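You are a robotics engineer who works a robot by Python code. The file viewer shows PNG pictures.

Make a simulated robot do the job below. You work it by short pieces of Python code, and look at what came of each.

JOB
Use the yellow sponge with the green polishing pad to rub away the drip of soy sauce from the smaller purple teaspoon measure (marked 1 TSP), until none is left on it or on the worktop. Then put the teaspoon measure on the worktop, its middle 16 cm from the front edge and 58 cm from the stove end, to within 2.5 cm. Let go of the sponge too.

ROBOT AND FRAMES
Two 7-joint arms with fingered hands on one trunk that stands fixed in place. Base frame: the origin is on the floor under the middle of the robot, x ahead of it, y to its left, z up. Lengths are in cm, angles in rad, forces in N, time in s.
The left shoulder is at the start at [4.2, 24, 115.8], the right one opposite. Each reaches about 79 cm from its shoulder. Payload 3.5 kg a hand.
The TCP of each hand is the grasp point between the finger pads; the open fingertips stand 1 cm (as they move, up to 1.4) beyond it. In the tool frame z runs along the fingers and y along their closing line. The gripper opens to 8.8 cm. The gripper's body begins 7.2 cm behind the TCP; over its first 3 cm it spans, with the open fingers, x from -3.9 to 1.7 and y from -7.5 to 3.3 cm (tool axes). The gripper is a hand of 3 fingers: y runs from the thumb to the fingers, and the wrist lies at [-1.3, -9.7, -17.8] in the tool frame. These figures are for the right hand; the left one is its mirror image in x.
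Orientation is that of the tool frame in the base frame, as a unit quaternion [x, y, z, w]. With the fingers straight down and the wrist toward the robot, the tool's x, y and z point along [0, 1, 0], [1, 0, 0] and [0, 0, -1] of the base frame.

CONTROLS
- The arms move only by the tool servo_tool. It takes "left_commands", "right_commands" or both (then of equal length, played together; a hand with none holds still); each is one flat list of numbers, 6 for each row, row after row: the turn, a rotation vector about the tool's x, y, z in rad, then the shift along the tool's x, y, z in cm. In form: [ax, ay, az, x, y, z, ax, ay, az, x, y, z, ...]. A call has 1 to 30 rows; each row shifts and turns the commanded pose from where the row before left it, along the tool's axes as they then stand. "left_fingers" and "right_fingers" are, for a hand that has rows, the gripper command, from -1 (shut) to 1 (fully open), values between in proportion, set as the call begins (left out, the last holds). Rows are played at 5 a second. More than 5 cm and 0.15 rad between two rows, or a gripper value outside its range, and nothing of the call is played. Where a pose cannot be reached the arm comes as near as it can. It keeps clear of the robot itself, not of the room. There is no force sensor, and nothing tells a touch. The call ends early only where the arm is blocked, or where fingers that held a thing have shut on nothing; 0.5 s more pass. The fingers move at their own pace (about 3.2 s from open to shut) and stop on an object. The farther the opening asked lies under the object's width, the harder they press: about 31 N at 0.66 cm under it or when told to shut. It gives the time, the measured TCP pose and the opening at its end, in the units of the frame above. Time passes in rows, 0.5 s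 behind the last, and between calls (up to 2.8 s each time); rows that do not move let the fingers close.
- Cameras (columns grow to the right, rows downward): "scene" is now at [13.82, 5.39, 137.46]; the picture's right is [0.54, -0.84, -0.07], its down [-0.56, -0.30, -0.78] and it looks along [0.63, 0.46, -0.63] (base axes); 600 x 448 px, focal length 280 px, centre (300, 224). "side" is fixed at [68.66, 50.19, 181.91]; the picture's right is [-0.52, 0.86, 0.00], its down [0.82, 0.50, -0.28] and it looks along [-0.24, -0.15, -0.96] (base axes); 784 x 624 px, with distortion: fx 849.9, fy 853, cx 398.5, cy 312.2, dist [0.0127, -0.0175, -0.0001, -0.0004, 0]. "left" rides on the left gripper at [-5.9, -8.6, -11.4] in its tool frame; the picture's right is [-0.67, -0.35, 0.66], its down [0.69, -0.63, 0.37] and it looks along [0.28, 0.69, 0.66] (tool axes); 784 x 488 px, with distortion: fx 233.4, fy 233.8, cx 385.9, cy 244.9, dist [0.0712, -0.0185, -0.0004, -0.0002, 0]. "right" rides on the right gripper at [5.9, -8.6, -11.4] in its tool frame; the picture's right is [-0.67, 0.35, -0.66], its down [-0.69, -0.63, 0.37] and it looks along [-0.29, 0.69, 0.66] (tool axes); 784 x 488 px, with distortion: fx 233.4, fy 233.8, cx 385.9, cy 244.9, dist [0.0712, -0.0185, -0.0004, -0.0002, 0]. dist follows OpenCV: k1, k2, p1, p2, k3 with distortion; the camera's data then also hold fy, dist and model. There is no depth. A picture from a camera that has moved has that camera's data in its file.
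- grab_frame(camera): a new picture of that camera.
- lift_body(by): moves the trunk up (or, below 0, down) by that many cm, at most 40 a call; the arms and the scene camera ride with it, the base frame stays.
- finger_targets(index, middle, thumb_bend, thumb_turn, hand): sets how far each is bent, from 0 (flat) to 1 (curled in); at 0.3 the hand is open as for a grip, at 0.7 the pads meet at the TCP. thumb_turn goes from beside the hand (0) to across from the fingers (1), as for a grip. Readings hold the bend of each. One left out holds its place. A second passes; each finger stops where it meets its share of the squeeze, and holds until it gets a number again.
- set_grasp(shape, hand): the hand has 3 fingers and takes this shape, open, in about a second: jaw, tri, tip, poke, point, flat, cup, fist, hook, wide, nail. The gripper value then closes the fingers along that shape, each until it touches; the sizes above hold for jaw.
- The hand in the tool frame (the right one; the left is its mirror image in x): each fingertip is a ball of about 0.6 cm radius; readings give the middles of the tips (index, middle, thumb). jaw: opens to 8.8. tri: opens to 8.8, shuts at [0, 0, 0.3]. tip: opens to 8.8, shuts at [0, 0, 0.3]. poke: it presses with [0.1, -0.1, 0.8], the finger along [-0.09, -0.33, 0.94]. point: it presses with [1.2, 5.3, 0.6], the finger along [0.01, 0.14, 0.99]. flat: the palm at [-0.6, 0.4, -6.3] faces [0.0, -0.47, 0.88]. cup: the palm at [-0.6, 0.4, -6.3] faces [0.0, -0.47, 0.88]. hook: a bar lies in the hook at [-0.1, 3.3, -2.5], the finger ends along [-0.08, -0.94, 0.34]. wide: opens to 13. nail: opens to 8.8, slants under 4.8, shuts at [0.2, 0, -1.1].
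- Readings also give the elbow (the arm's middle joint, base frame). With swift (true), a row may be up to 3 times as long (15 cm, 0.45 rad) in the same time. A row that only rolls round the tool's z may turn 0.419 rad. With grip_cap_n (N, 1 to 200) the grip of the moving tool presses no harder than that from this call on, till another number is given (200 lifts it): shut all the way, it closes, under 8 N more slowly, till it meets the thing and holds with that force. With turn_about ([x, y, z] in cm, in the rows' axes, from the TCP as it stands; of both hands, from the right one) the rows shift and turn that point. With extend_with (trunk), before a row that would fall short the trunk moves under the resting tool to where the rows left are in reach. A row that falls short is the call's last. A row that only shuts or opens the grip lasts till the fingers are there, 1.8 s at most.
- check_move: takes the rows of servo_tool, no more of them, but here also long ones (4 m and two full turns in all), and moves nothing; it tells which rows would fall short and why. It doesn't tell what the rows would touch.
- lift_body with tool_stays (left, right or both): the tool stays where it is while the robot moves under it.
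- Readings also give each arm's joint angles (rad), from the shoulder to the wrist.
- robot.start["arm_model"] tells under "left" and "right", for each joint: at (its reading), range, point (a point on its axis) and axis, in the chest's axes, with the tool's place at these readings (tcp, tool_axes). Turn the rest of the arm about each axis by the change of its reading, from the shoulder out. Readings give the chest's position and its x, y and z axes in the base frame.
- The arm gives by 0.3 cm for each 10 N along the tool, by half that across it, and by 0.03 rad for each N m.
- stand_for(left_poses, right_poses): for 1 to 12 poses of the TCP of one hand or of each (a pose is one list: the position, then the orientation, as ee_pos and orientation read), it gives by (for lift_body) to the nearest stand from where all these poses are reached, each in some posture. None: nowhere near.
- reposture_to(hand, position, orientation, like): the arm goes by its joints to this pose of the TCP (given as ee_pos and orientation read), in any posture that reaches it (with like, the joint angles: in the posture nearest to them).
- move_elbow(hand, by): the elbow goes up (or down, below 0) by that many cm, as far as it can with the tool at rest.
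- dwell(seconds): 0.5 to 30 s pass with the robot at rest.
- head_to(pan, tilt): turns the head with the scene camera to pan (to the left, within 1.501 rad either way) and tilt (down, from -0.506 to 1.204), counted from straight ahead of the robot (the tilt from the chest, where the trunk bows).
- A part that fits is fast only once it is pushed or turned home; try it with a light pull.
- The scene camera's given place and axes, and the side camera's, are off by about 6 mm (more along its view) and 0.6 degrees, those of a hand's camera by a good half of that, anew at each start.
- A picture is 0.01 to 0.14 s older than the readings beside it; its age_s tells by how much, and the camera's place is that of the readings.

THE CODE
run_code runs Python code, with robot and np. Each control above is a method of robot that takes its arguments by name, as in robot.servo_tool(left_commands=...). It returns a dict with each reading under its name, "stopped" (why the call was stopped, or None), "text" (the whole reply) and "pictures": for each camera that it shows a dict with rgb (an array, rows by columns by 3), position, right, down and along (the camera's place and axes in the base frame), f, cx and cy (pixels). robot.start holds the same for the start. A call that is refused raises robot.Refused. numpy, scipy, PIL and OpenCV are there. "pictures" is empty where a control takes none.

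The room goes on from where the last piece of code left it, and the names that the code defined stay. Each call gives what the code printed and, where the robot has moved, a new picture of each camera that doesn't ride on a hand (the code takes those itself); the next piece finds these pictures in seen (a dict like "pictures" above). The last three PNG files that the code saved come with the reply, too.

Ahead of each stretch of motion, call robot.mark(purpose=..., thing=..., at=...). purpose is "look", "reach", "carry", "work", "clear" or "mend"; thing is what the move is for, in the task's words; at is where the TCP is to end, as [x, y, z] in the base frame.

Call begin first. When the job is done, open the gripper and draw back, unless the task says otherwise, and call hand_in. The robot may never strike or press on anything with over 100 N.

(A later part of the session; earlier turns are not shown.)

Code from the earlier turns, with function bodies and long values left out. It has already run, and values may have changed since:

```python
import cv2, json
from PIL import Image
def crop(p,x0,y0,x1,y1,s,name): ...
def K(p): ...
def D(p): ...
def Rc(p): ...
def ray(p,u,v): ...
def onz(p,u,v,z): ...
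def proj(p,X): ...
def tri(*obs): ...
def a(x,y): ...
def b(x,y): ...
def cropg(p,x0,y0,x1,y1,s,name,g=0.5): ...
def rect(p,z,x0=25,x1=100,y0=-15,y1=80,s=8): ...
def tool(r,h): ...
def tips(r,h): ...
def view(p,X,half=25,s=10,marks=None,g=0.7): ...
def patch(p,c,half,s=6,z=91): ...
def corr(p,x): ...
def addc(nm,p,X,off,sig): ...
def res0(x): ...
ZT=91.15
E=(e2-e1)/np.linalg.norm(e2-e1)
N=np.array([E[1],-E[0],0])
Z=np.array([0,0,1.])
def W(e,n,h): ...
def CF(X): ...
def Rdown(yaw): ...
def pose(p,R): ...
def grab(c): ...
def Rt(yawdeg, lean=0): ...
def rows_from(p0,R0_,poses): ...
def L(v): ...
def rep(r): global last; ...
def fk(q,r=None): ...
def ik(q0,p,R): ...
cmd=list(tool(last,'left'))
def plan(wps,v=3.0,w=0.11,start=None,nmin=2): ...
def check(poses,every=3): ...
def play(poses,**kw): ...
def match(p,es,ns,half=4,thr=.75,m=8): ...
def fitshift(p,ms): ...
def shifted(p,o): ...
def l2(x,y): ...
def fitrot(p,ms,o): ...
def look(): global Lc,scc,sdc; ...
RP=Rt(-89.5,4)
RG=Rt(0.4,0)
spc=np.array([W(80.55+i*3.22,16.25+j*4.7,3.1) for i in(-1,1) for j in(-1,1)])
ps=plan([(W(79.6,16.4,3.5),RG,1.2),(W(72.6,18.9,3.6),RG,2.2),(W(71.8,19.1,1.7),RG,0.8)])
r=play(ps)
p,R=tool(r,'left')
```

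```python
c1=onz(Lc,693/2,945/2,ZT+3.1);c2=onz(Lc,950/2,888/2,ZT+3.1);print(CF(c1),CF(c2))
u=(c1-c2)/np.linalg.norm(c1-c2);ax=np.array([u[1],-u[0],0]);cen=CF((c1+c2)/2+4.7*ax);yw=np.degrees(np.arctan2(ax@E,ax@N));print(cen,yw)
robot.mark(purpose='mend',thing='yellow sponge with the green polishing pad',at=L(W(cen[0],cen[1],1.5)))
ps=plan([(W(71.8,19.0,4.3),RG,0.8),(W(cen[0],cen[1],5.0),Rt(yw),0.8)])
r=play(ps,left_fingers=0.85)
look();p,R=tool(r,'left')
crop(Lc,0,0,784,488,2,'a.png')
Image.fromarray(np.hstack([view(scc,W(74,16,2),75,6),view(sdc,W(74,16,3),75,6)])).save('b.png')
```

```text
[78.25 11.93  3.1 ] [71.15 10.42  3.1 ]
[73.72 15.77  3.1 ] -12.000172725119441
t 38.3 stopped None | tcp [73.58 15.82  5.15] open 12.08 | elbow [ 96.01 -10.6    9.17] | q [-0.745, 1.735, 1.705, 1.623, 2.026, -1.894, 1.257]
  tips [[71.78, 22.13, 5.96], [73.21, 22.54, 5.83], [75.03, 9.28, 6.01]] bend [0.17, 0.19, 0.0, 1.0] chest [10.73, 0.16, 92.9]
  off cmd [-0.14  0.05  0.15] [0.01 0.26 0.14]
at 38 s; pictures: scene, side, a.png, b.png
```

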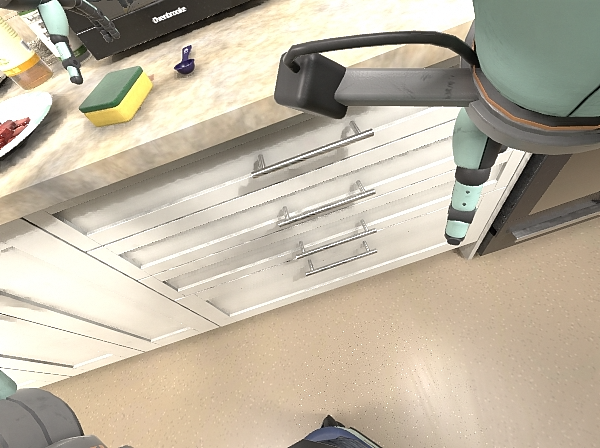

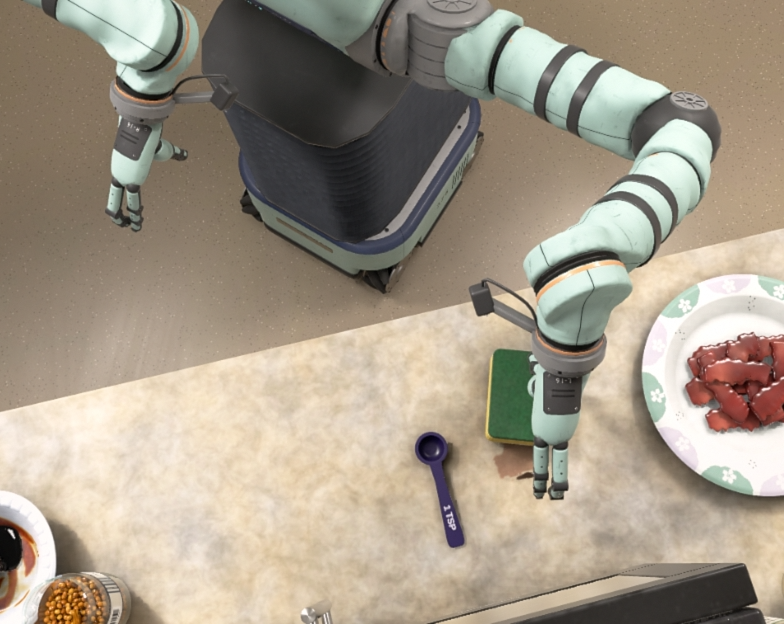

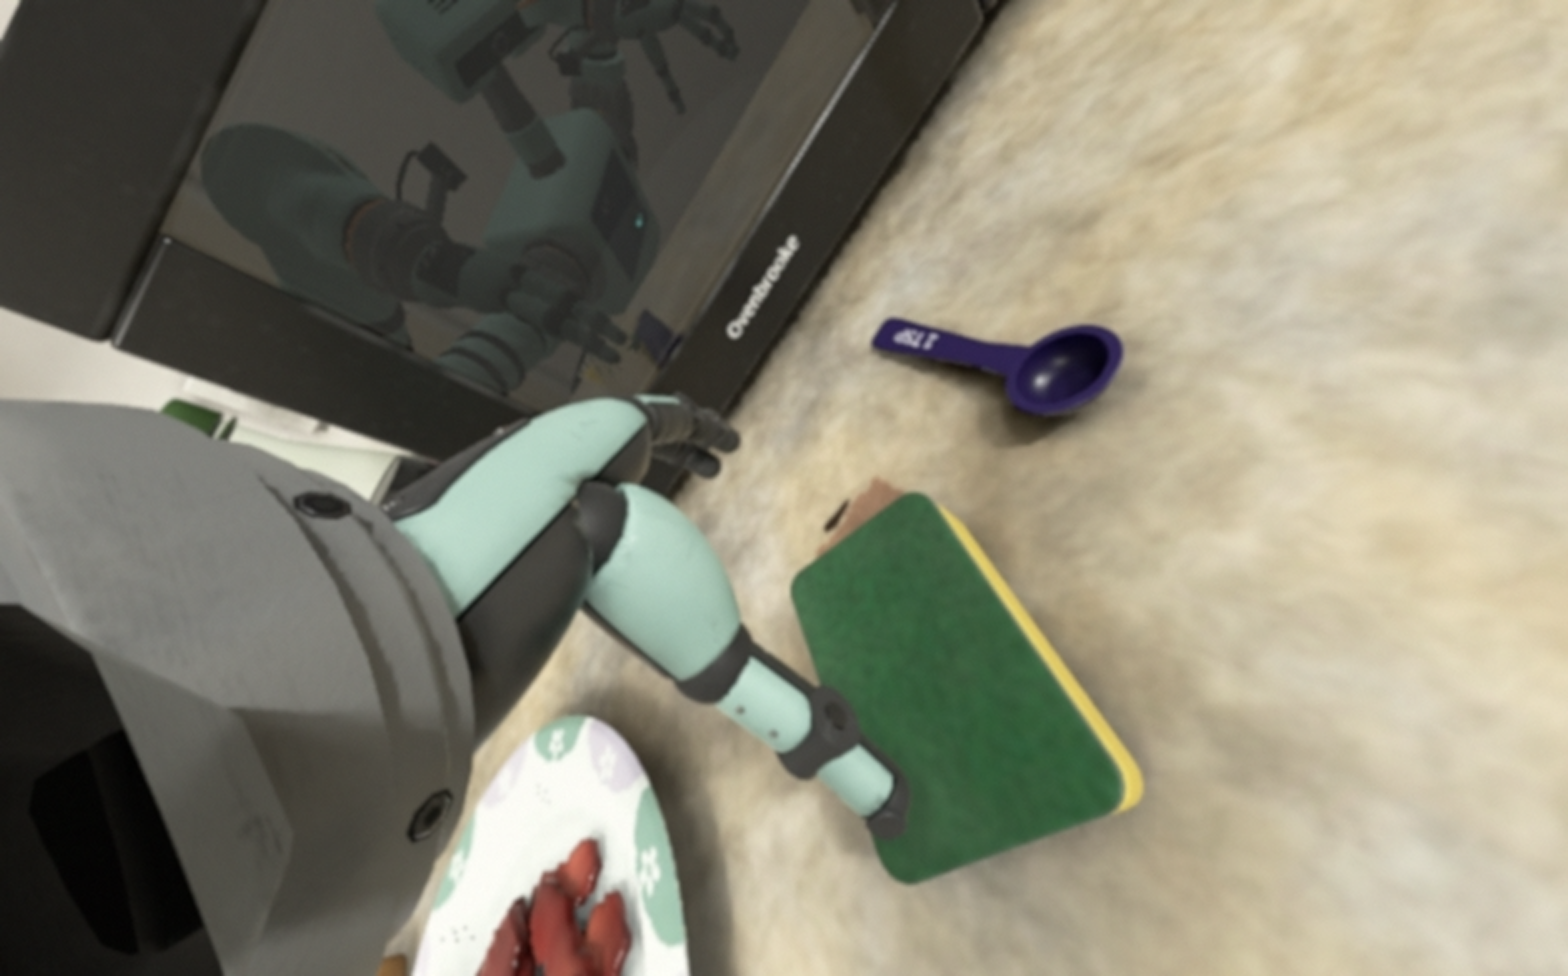

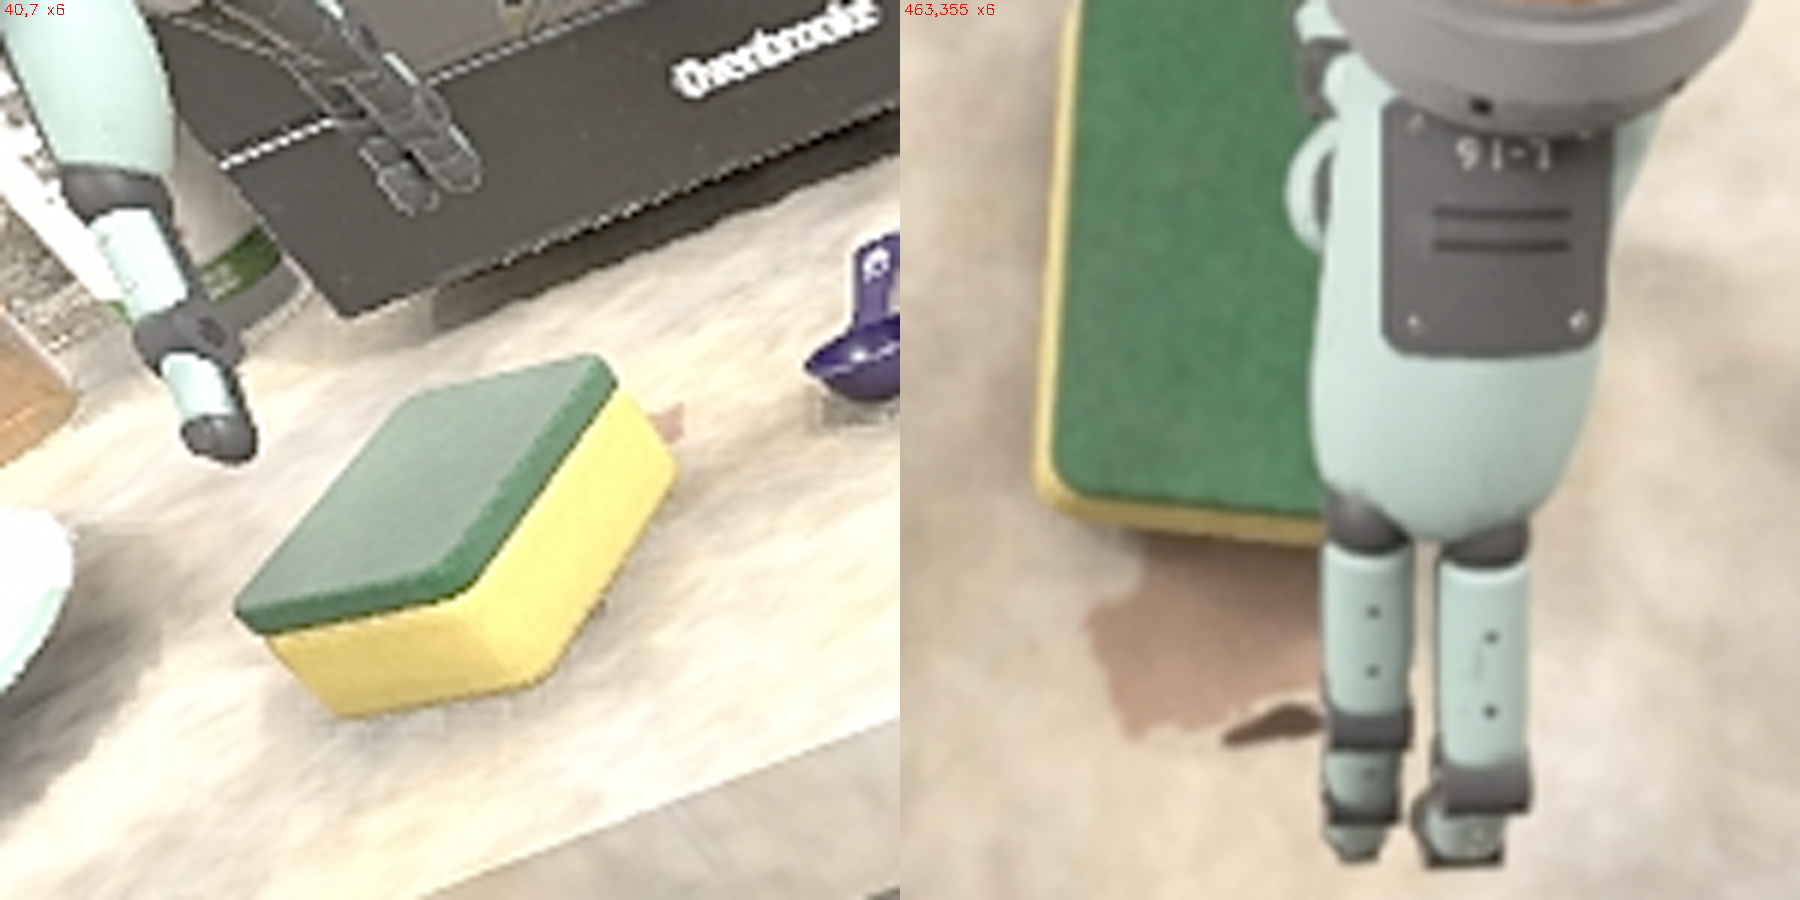

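```python
def sponge_fit(p,h=3.05):
    im=np.asarray(p['rgb'],float)
    mk_=((im[...,1]>1.3*im[...,0])&(im[...,1]>1.25*im[...,2])&(im[...,1]>50)).astype(np.uint8)
    cn=max(cv2.findContours(mk_,cv2.RETR_EXTERNAL,cv2.CHAIN_APPROX_NONE)[0],key=cv2.contourArea)[:,0]
    c=CF(np.array([onz(p,u,v,ZT+h) for u,v in cn]));rc=cv2.minAreaRect(c[:,:2].astype(np.float32));print(rc,cv2.boxPoints(rc).round(2).tolist());return rc
sponge_fit(Lc);sponge_fit(sdc)
for xy in[(1085,622),(1125,738),(1225,743),(1320,725),(1140,560)]: print(CF(onz(sdc,463+(xy[0]-900)/6-.5,355+xy[1]/6-.5,ZT)))
```

```text
((73.24705505371094, 11.798064231872559), (6.248365879058838, 9.173542976379395), 19.580114364624023) [[68.7699966430664, 15.069999694824219], [71.83999633789062, 6.429999828338623], [77.7300033569336, 8.520000457763672], [74.6500015258789, 17.170000076293945]]
((72.48722076416016, 11.761194229125977), (4.568397521972656, 9.265369415283203), 19.216856002807617) [[68.80999755859375, 15.380000114440918], [71.86000061035156, 6.630000114440918], [76.16999816894531, 8.140000343322754], [73.12000274658203, 16.889999389648438]]
[69.14 17.38  0.  ]
[69.28 19.47  0.  ]
[70.95 19.97  0.  ]
[72.65 20.06  0.  ]
[70.37 16.57  0.  ]
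at 38 s; pictures: none, as the robot has not moved
```

```python
RW=Rt(-19.4)
robot.mark(purpose='mend',thing='yellow sponge with the green polishing pad',at=L(W(73.35,11.9,1.6)))
ps=plan([(W(73.35,12.0,4.6),RW,1.5),(W(73.35,11.9,1.6),RW,1.0)])
r=play(ps)
r=play([tuple(cmd)]*1,left_fingers=0.12);print(r['left_fingertips'])
look();p,R=tool(r,'left')
crop(Lc,0,0,784,488,2,'a.png')
Image.fromarray(np.hstack([view(scc,W(74,14,2),75,6),view(sdc,W(74,14,3),75,6)])).save('b.png')
```

```text
t 40.4 stopped None | tcp [73.15 11.98  1.75] open 12.08 | elbow [ 98.31 -12.15   7.48] | q [-0.716, 1.611, 1.635, 1.841, 2.035, -1.796, 1.204]
  tips [[70.58, 18.03, 2.52], [71.95, 18.61, 2.4], [75.38, 5.67, 2.65]] bend [0.17, 0.19, 0.0, 1.0] chest [10.72, 0.16, 92.9]
  off cmd [-0.2   0.08  0.15] [ 0.31  0.48 -0.22]
t 42.1 stopped None | tcp [73.32 11.97  1.9 ] open 6.84 | elbow [ 98.71 -12.29   7.55] | q [-0.716, 1.613, 1.637, 1.834, 2.039, -1.799, 1.203]
  tips [[71.74, 14.78, 1.48], [72.97, 15.63, 1.59], [74.48, 8.71, 1.49]] bend [0.46, 0.43, 0.34, 0.98] chest [10.76, 0.12, 92.99]
  off cmd [-0.03  0.07  0.3 ] [ 0.5   0.36 -0.07]
[[-0.56, 3.18, 0.39], [0.88, 3.57, 0.28], [0.02, -3.46, 0.44]]
at 43 s; pictures: scene, side, a.png, b.png
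```

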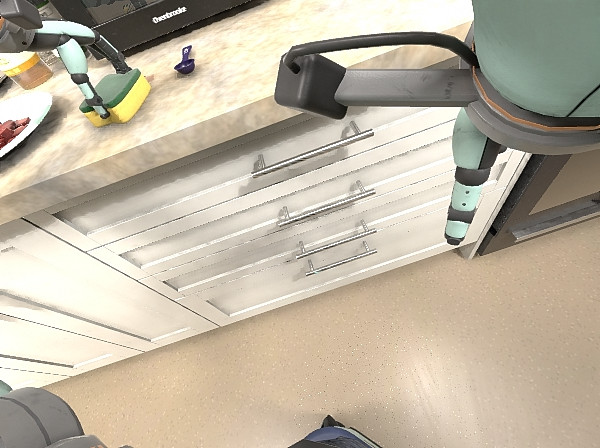

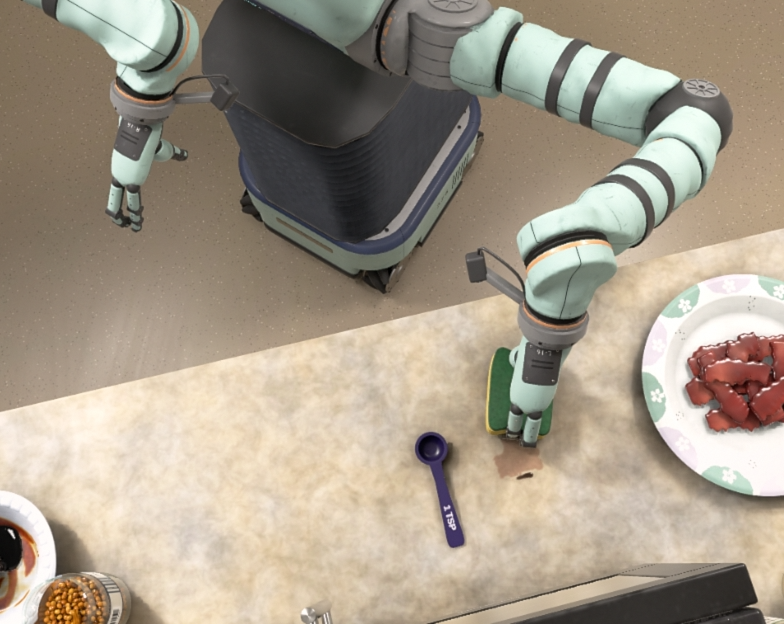

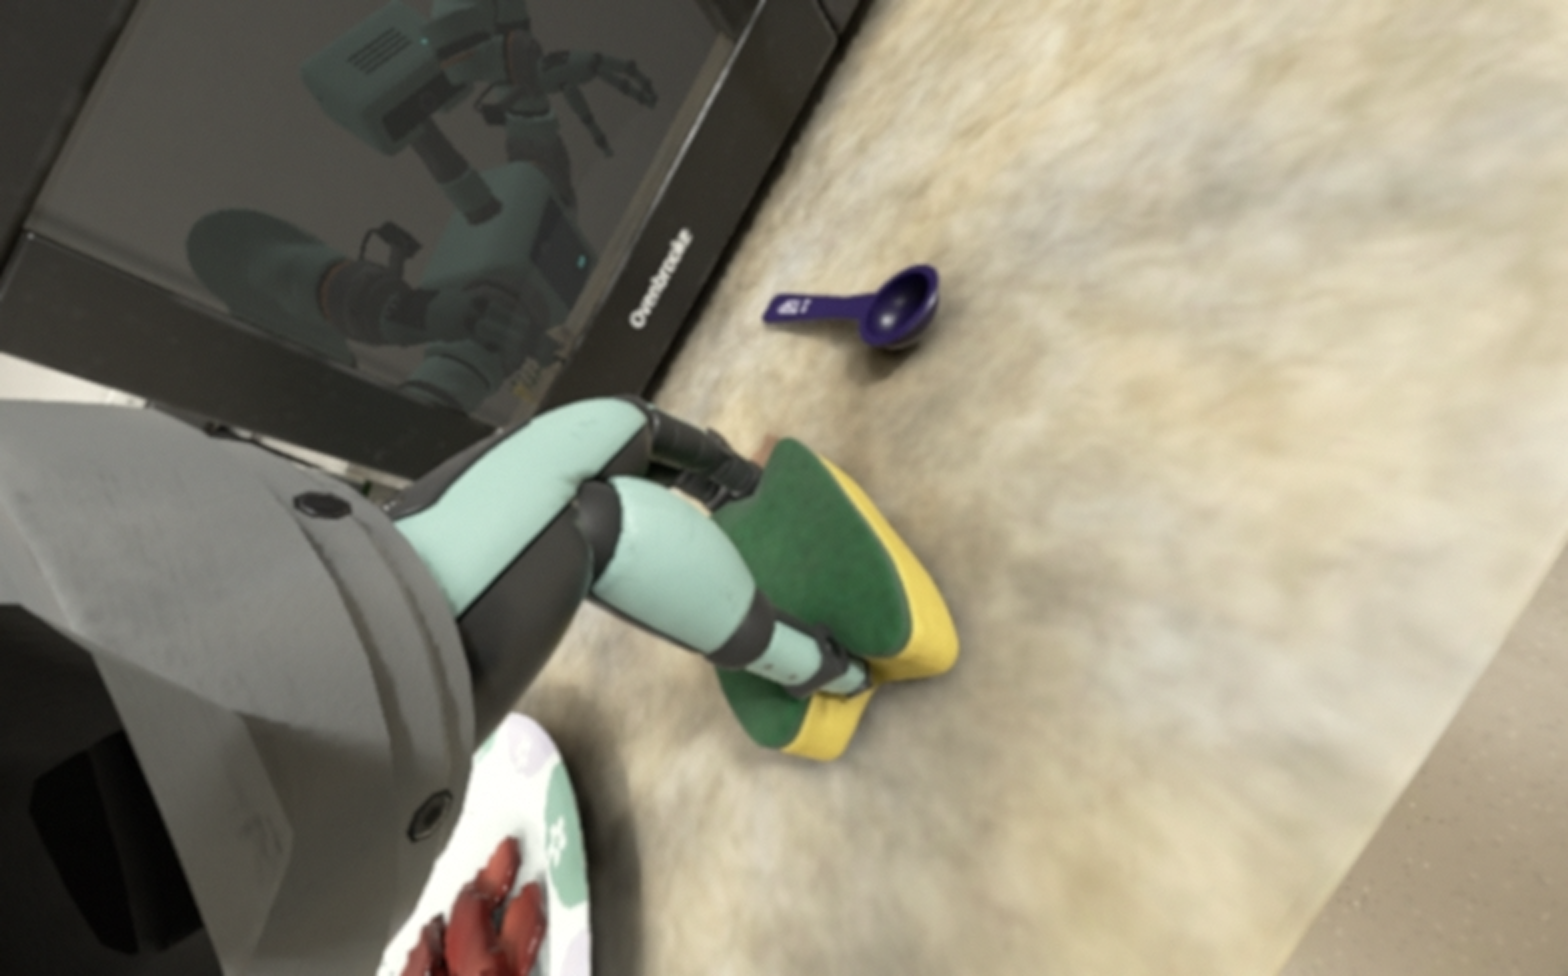

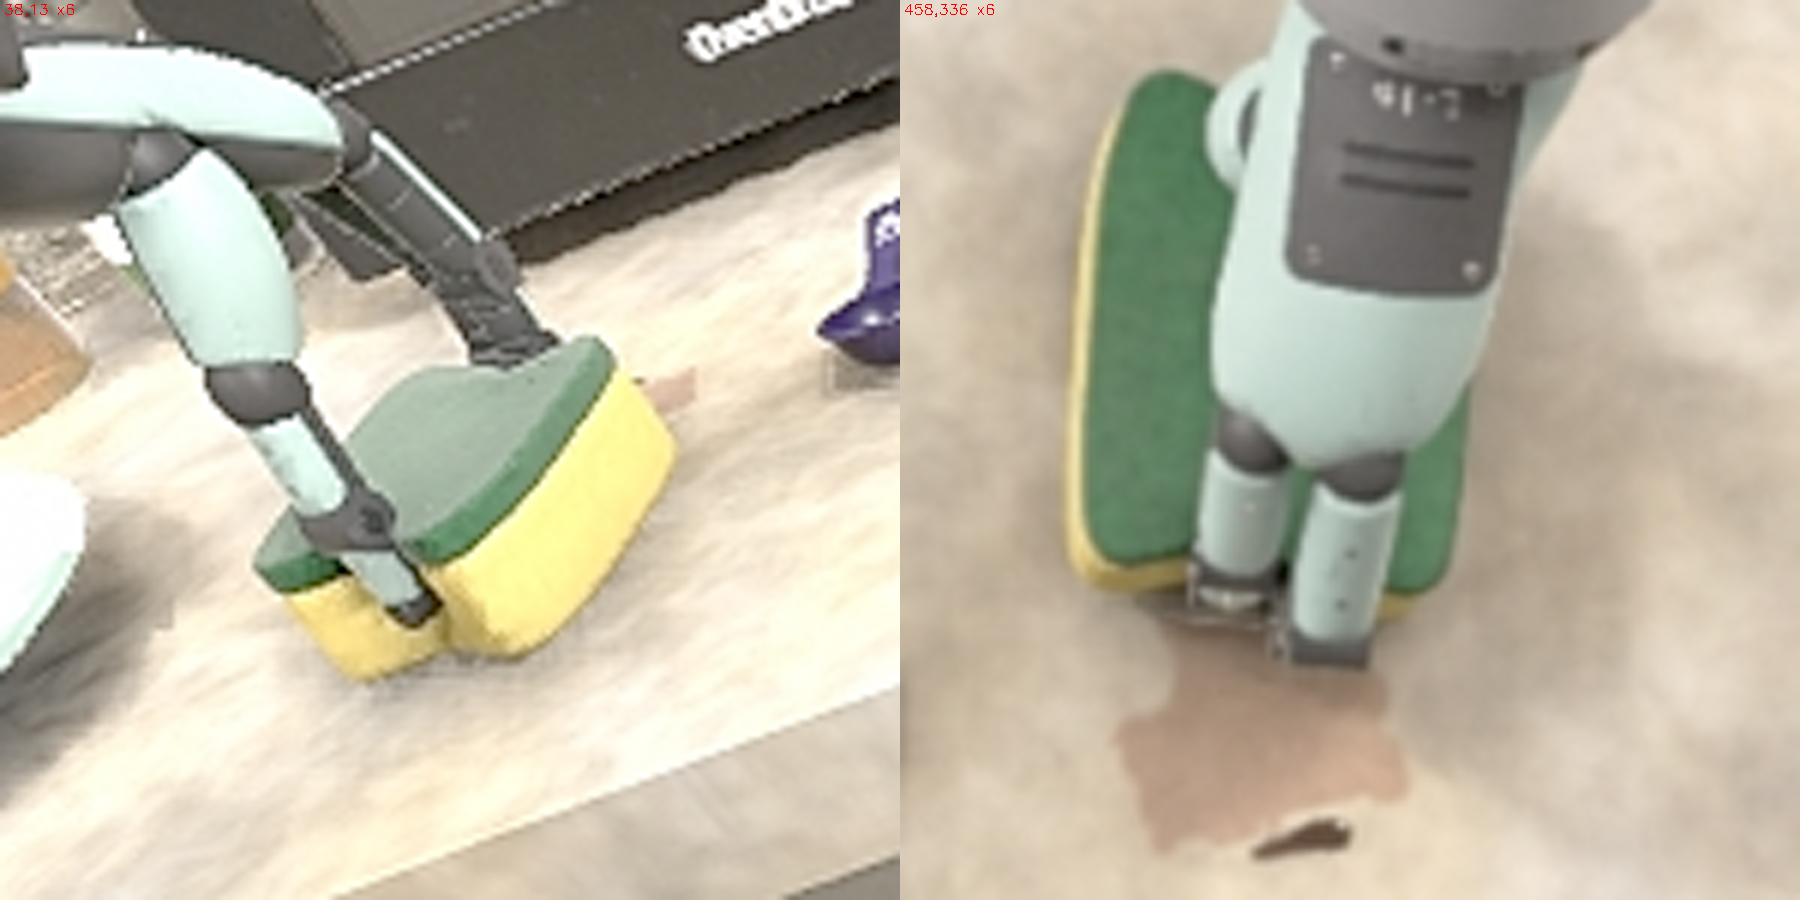

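```python
def strokes(pts,R,step=1.6):
    out=[];p=CF(cmd[0])
    for q in pts:
        q=np.array(q,float);n=max(2,int(np.ceil(np.linalg.norm(q-p)/step)))
        for i in range(1,n+1):
            s=i/n;s=0.5*s+0.5*(1-np.cos(np.pi*s))/2
            out.append((W(*(p+(q-p)*s)),R))
        p=q
    return out
robot.mark(purpose='work',thing='drip of soy sauce',at=L(W(73.1,12.6,1.5)))
ps=strokes([(70.8,20.6,1.5),(72.5,14.8,1.5),(70.7,20.6,1.5),(73.1,12.6,1.5)],RW);print(len(ps))
r=play(ps);print(r['left_fingertips'])
look();p,R=tool(r,'left')
crop(Lc,0,0,784,488,2,'a.png')
Image.fromarray(np.hstack([view(scc,W(74,14,2),75,6),view(sdc,W(72,18,0),75,6)])).save('b.png')
```

```text
20
t 47.2 stopped None | tcp [72.91 12.66  1.68] open 6.9 | elbow [ 98.48 -11.87   7.46] | q [-0.702, 1.627, 1.609, 1.819, 2.019, -1.778, 1.192]
  tips [[71.15, 16.13, 1.39], [72.51, 16.66, 1.39], [74.47, 8.24, 1.5]] bend [0.41, 0.4, 0.36, 0.98] chest [10.78, 0.15, 93.04]
  off cmd [-0.19  0.06  0.18] [ 0.24  0.39 -0.22]
[[-0.52, 3.85, 0.27], [0.94, 3.91, 0.28], [0.02, -4.69, 0.2]]
at 47 s; pictures: scene, side, a.png, b.png
```

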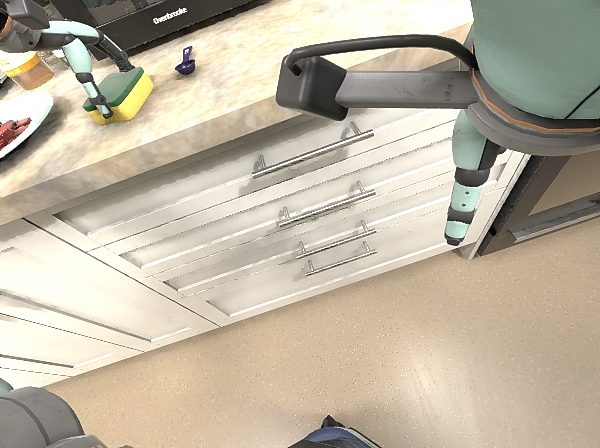

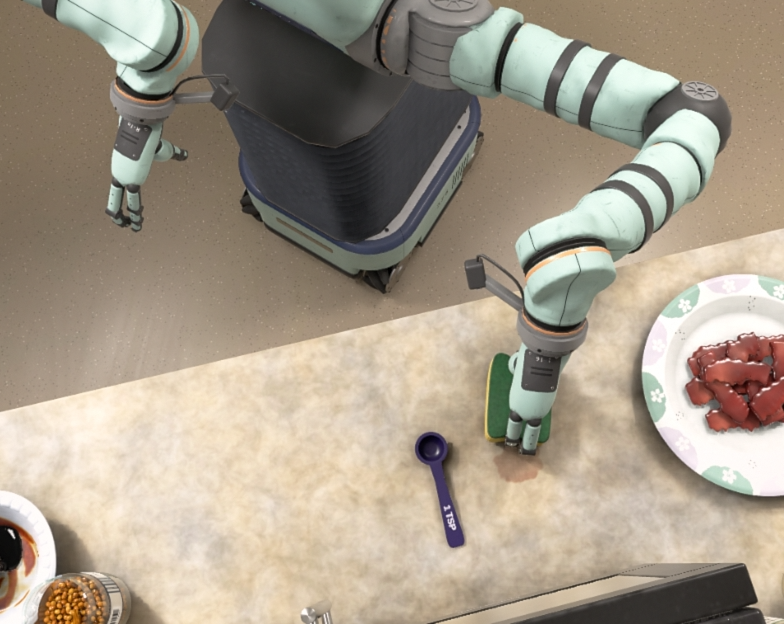

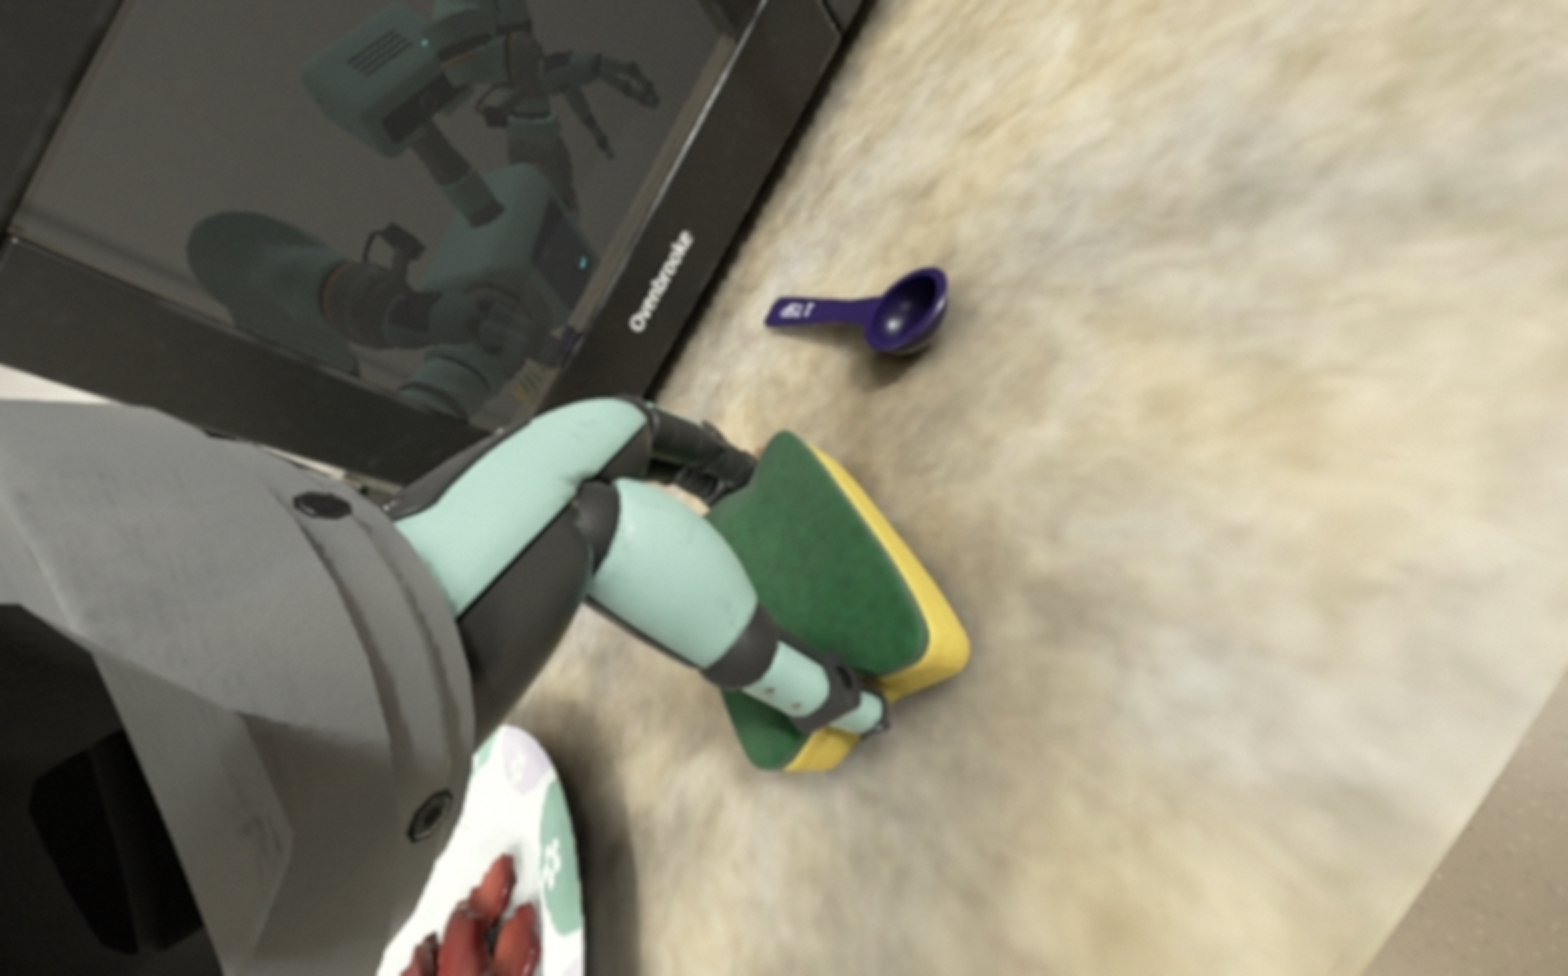

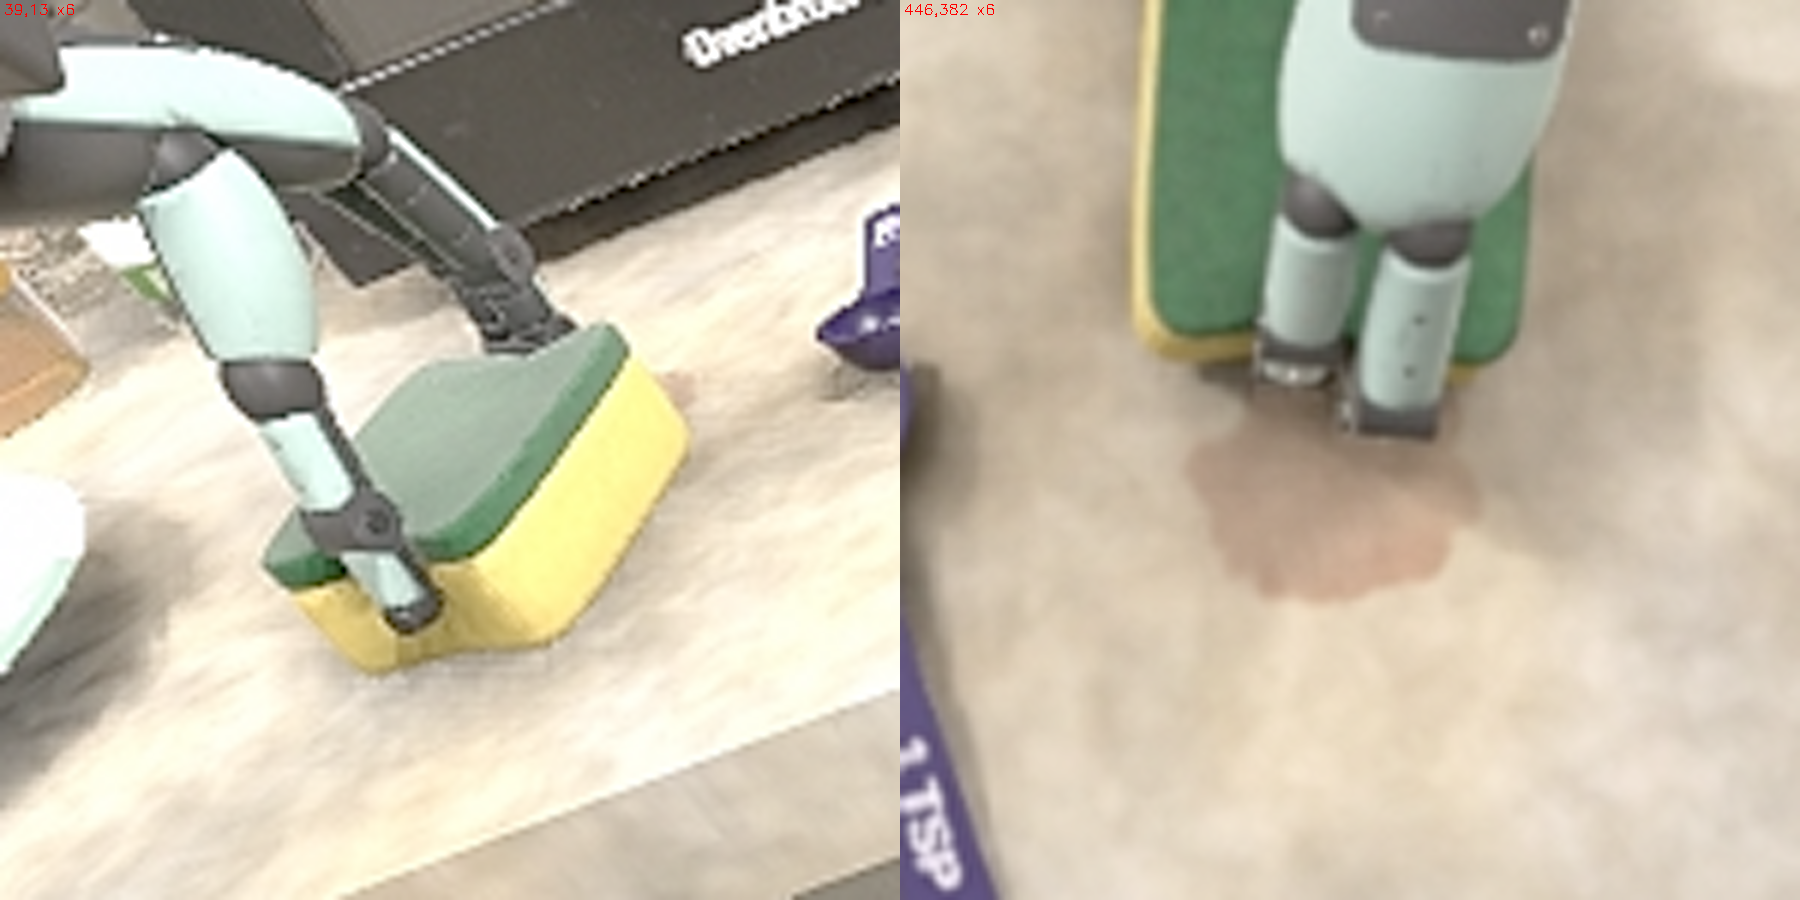

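```python
robot.mark(purpose='work',thing='drip of soy sauce',at=L(W(73.1,12.2,1.2)))
ps=strokes([(70.8,20.4,1.2),(72.3,15.2,1.2),(70.7,20.4,1.2),(72.3,15.2,1.2),(70.7,20.4,1.2),(73.1,12.2,1.2)],RW);print(len(ps))
r=play(ps,left_fingers=-0.06);print(r['left_fingertips'])
look();p,R=tool(r,'left')
crop(Lc,0,0,784,488,2,'a.png')
Image.fromarray(np.hstack([view(scc,W(74,14,2),75,6),view(sdc,W(72,18,0),75,6)])).save('b.png')
```

```text
28
t 53.2 stopped None | tcp [72.91 12.12  1.13] open 5.04 | elbow [ 98.56 -12.03   6.59] | q [-0.637, 1.613, 1.553, 1.848, 2.014, -1.798, 1.213]
  tips [[71.53, 14.57, 0.69], [72.78, 15.19, 0.82], [74.22, 8.65, 0.99]] bend [0.5, 0.49, 0.45, 1.0] chest [10.68, 0.13, 92.97]
  off cmd [-0.19 -0.08 -0.07] [ 0.24  0.39 -0.22]
[[-0.51, 2.77, 0.42], [0.88, 2.95, 0.3], [0.09, -3.7, 0.16]]
at 53 s; pictures: scene, side, a.png, b.png
```

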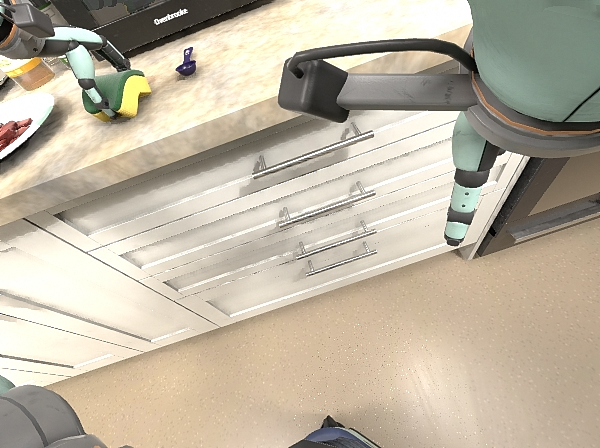

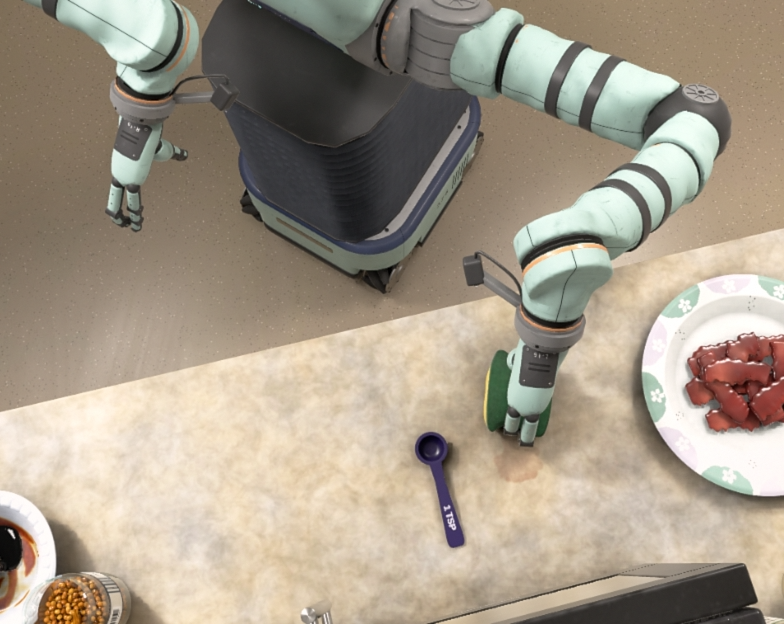

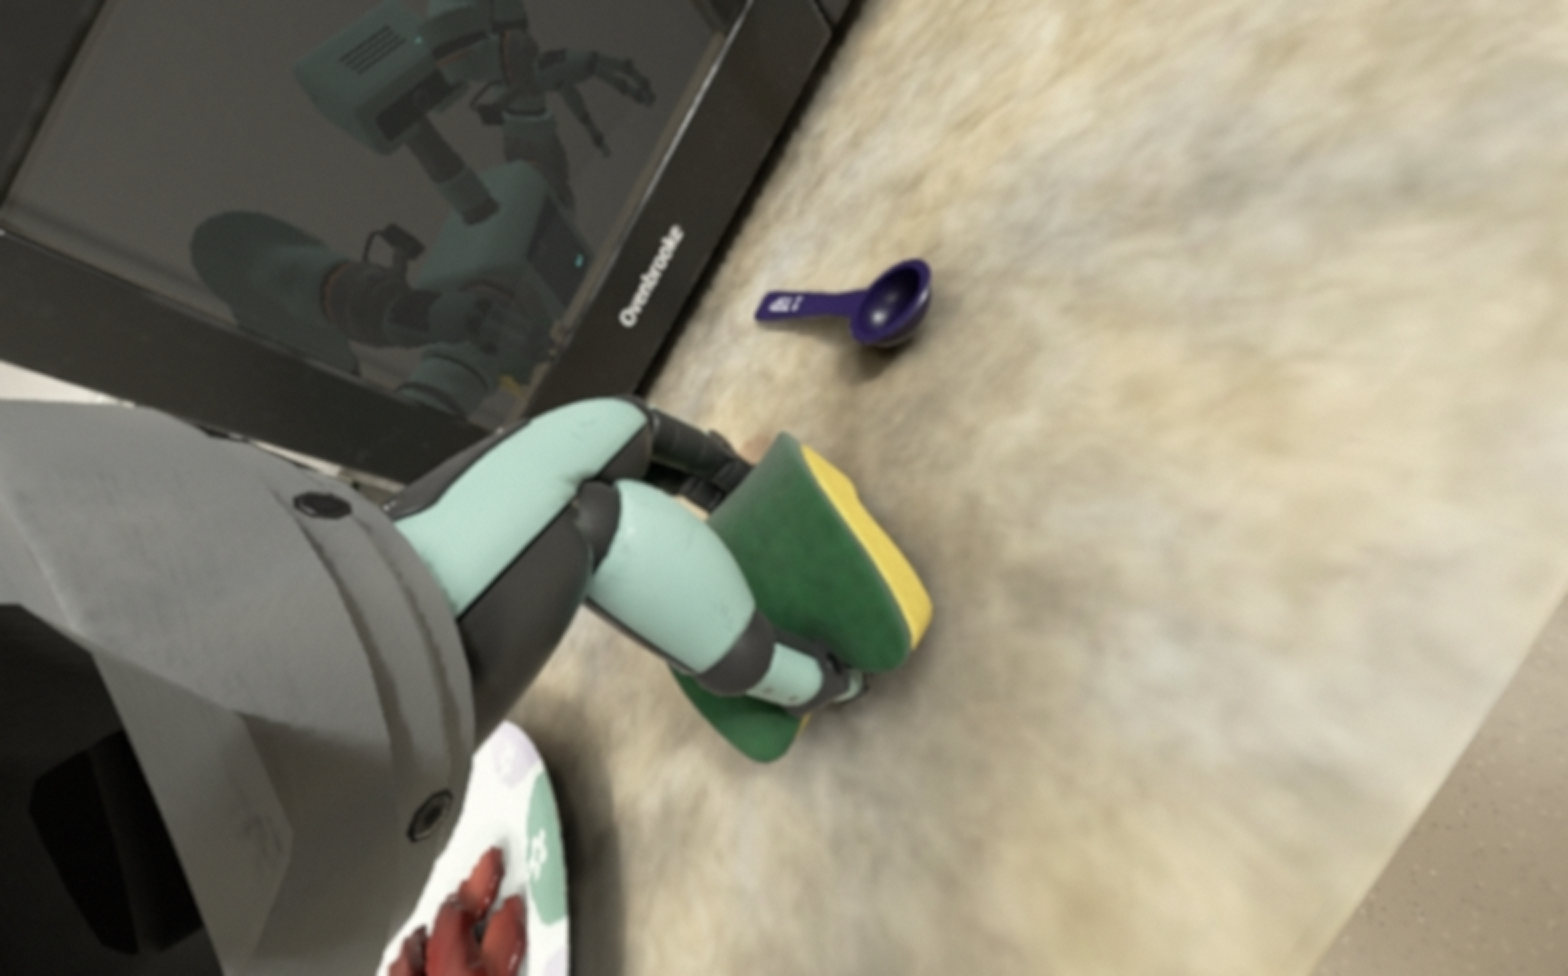

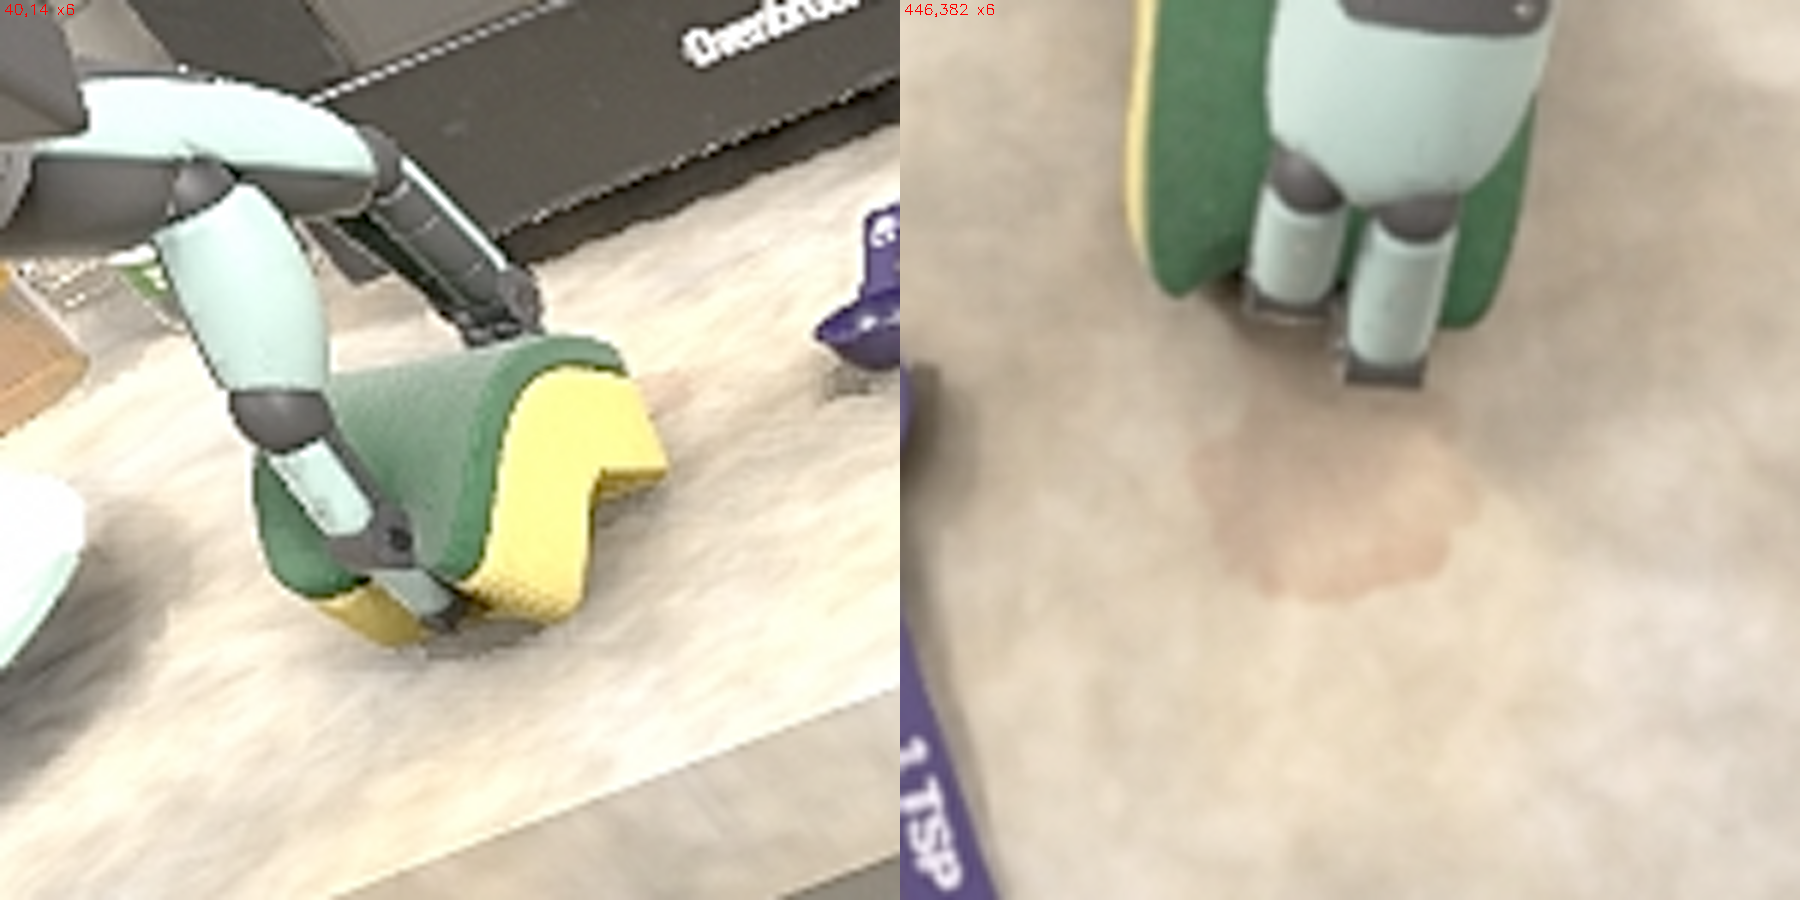

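```python
robot.mark(purpose='mend',thing='yellow sponge with the green polishing pad',at=L(W(73.2,11.9,2.3)))
r=play([(W(73.15,12.05,1.3),RW),(W(73.2,11.9,1.4),RW),(W(73.2,11.9,1.6),RW),(W(73.2,11.9,1.9),RW),(W(73.2,11.9,2.3),RW)],left_fingers=0.6);print(r['left_fingertips'])
look();p,R=tool(r,'left');sponge_fit(Lc)
crop(Lc,0,0,784,488,2,'a.png')
Image.fromarray(np.hstack([view(scc,W(74,14,2),75,6),view(sdc,W(72,16,0),75,6)])).save('b.png')
```

```text
t 54.5 stopped None | tcp [73.1  11.87  2.43] open 10.6 | elbow [ 98.28 -11.79   6.66] | q [-0.634, 1.62, 1.587, 1.833, 2.047, -1.847, 1.225]
  tips [[70.76, 17.14, 2.72], [72.02, 17.61, 2.57], [75.0, 6.3, 2.88]] bend [0.25, 0.25, 0.0, 1.0] chest [10.68, 0.13, 92.96]
  off cmd [-0.1  -0.03  0.13] [ 0.34  0.33 -0.22]
[[-0.48, 5.75, -0.33], [0.86, 5.78, -0.17], [-0.04, -5.89, -0.42]]
((72.64437103271484, 11.632829666137695), (5.336535930633545, 9.447990417480469), 18.474384307861328) [[68.62000274658203, 15.270000457763672], [71.61000061035156, 6.309999942779541], [76.66999816894531, 8.0], [73.68000030517578, 16.959999084472656]]
at 55 s; pictures: scene, side, a.png, b.png
```

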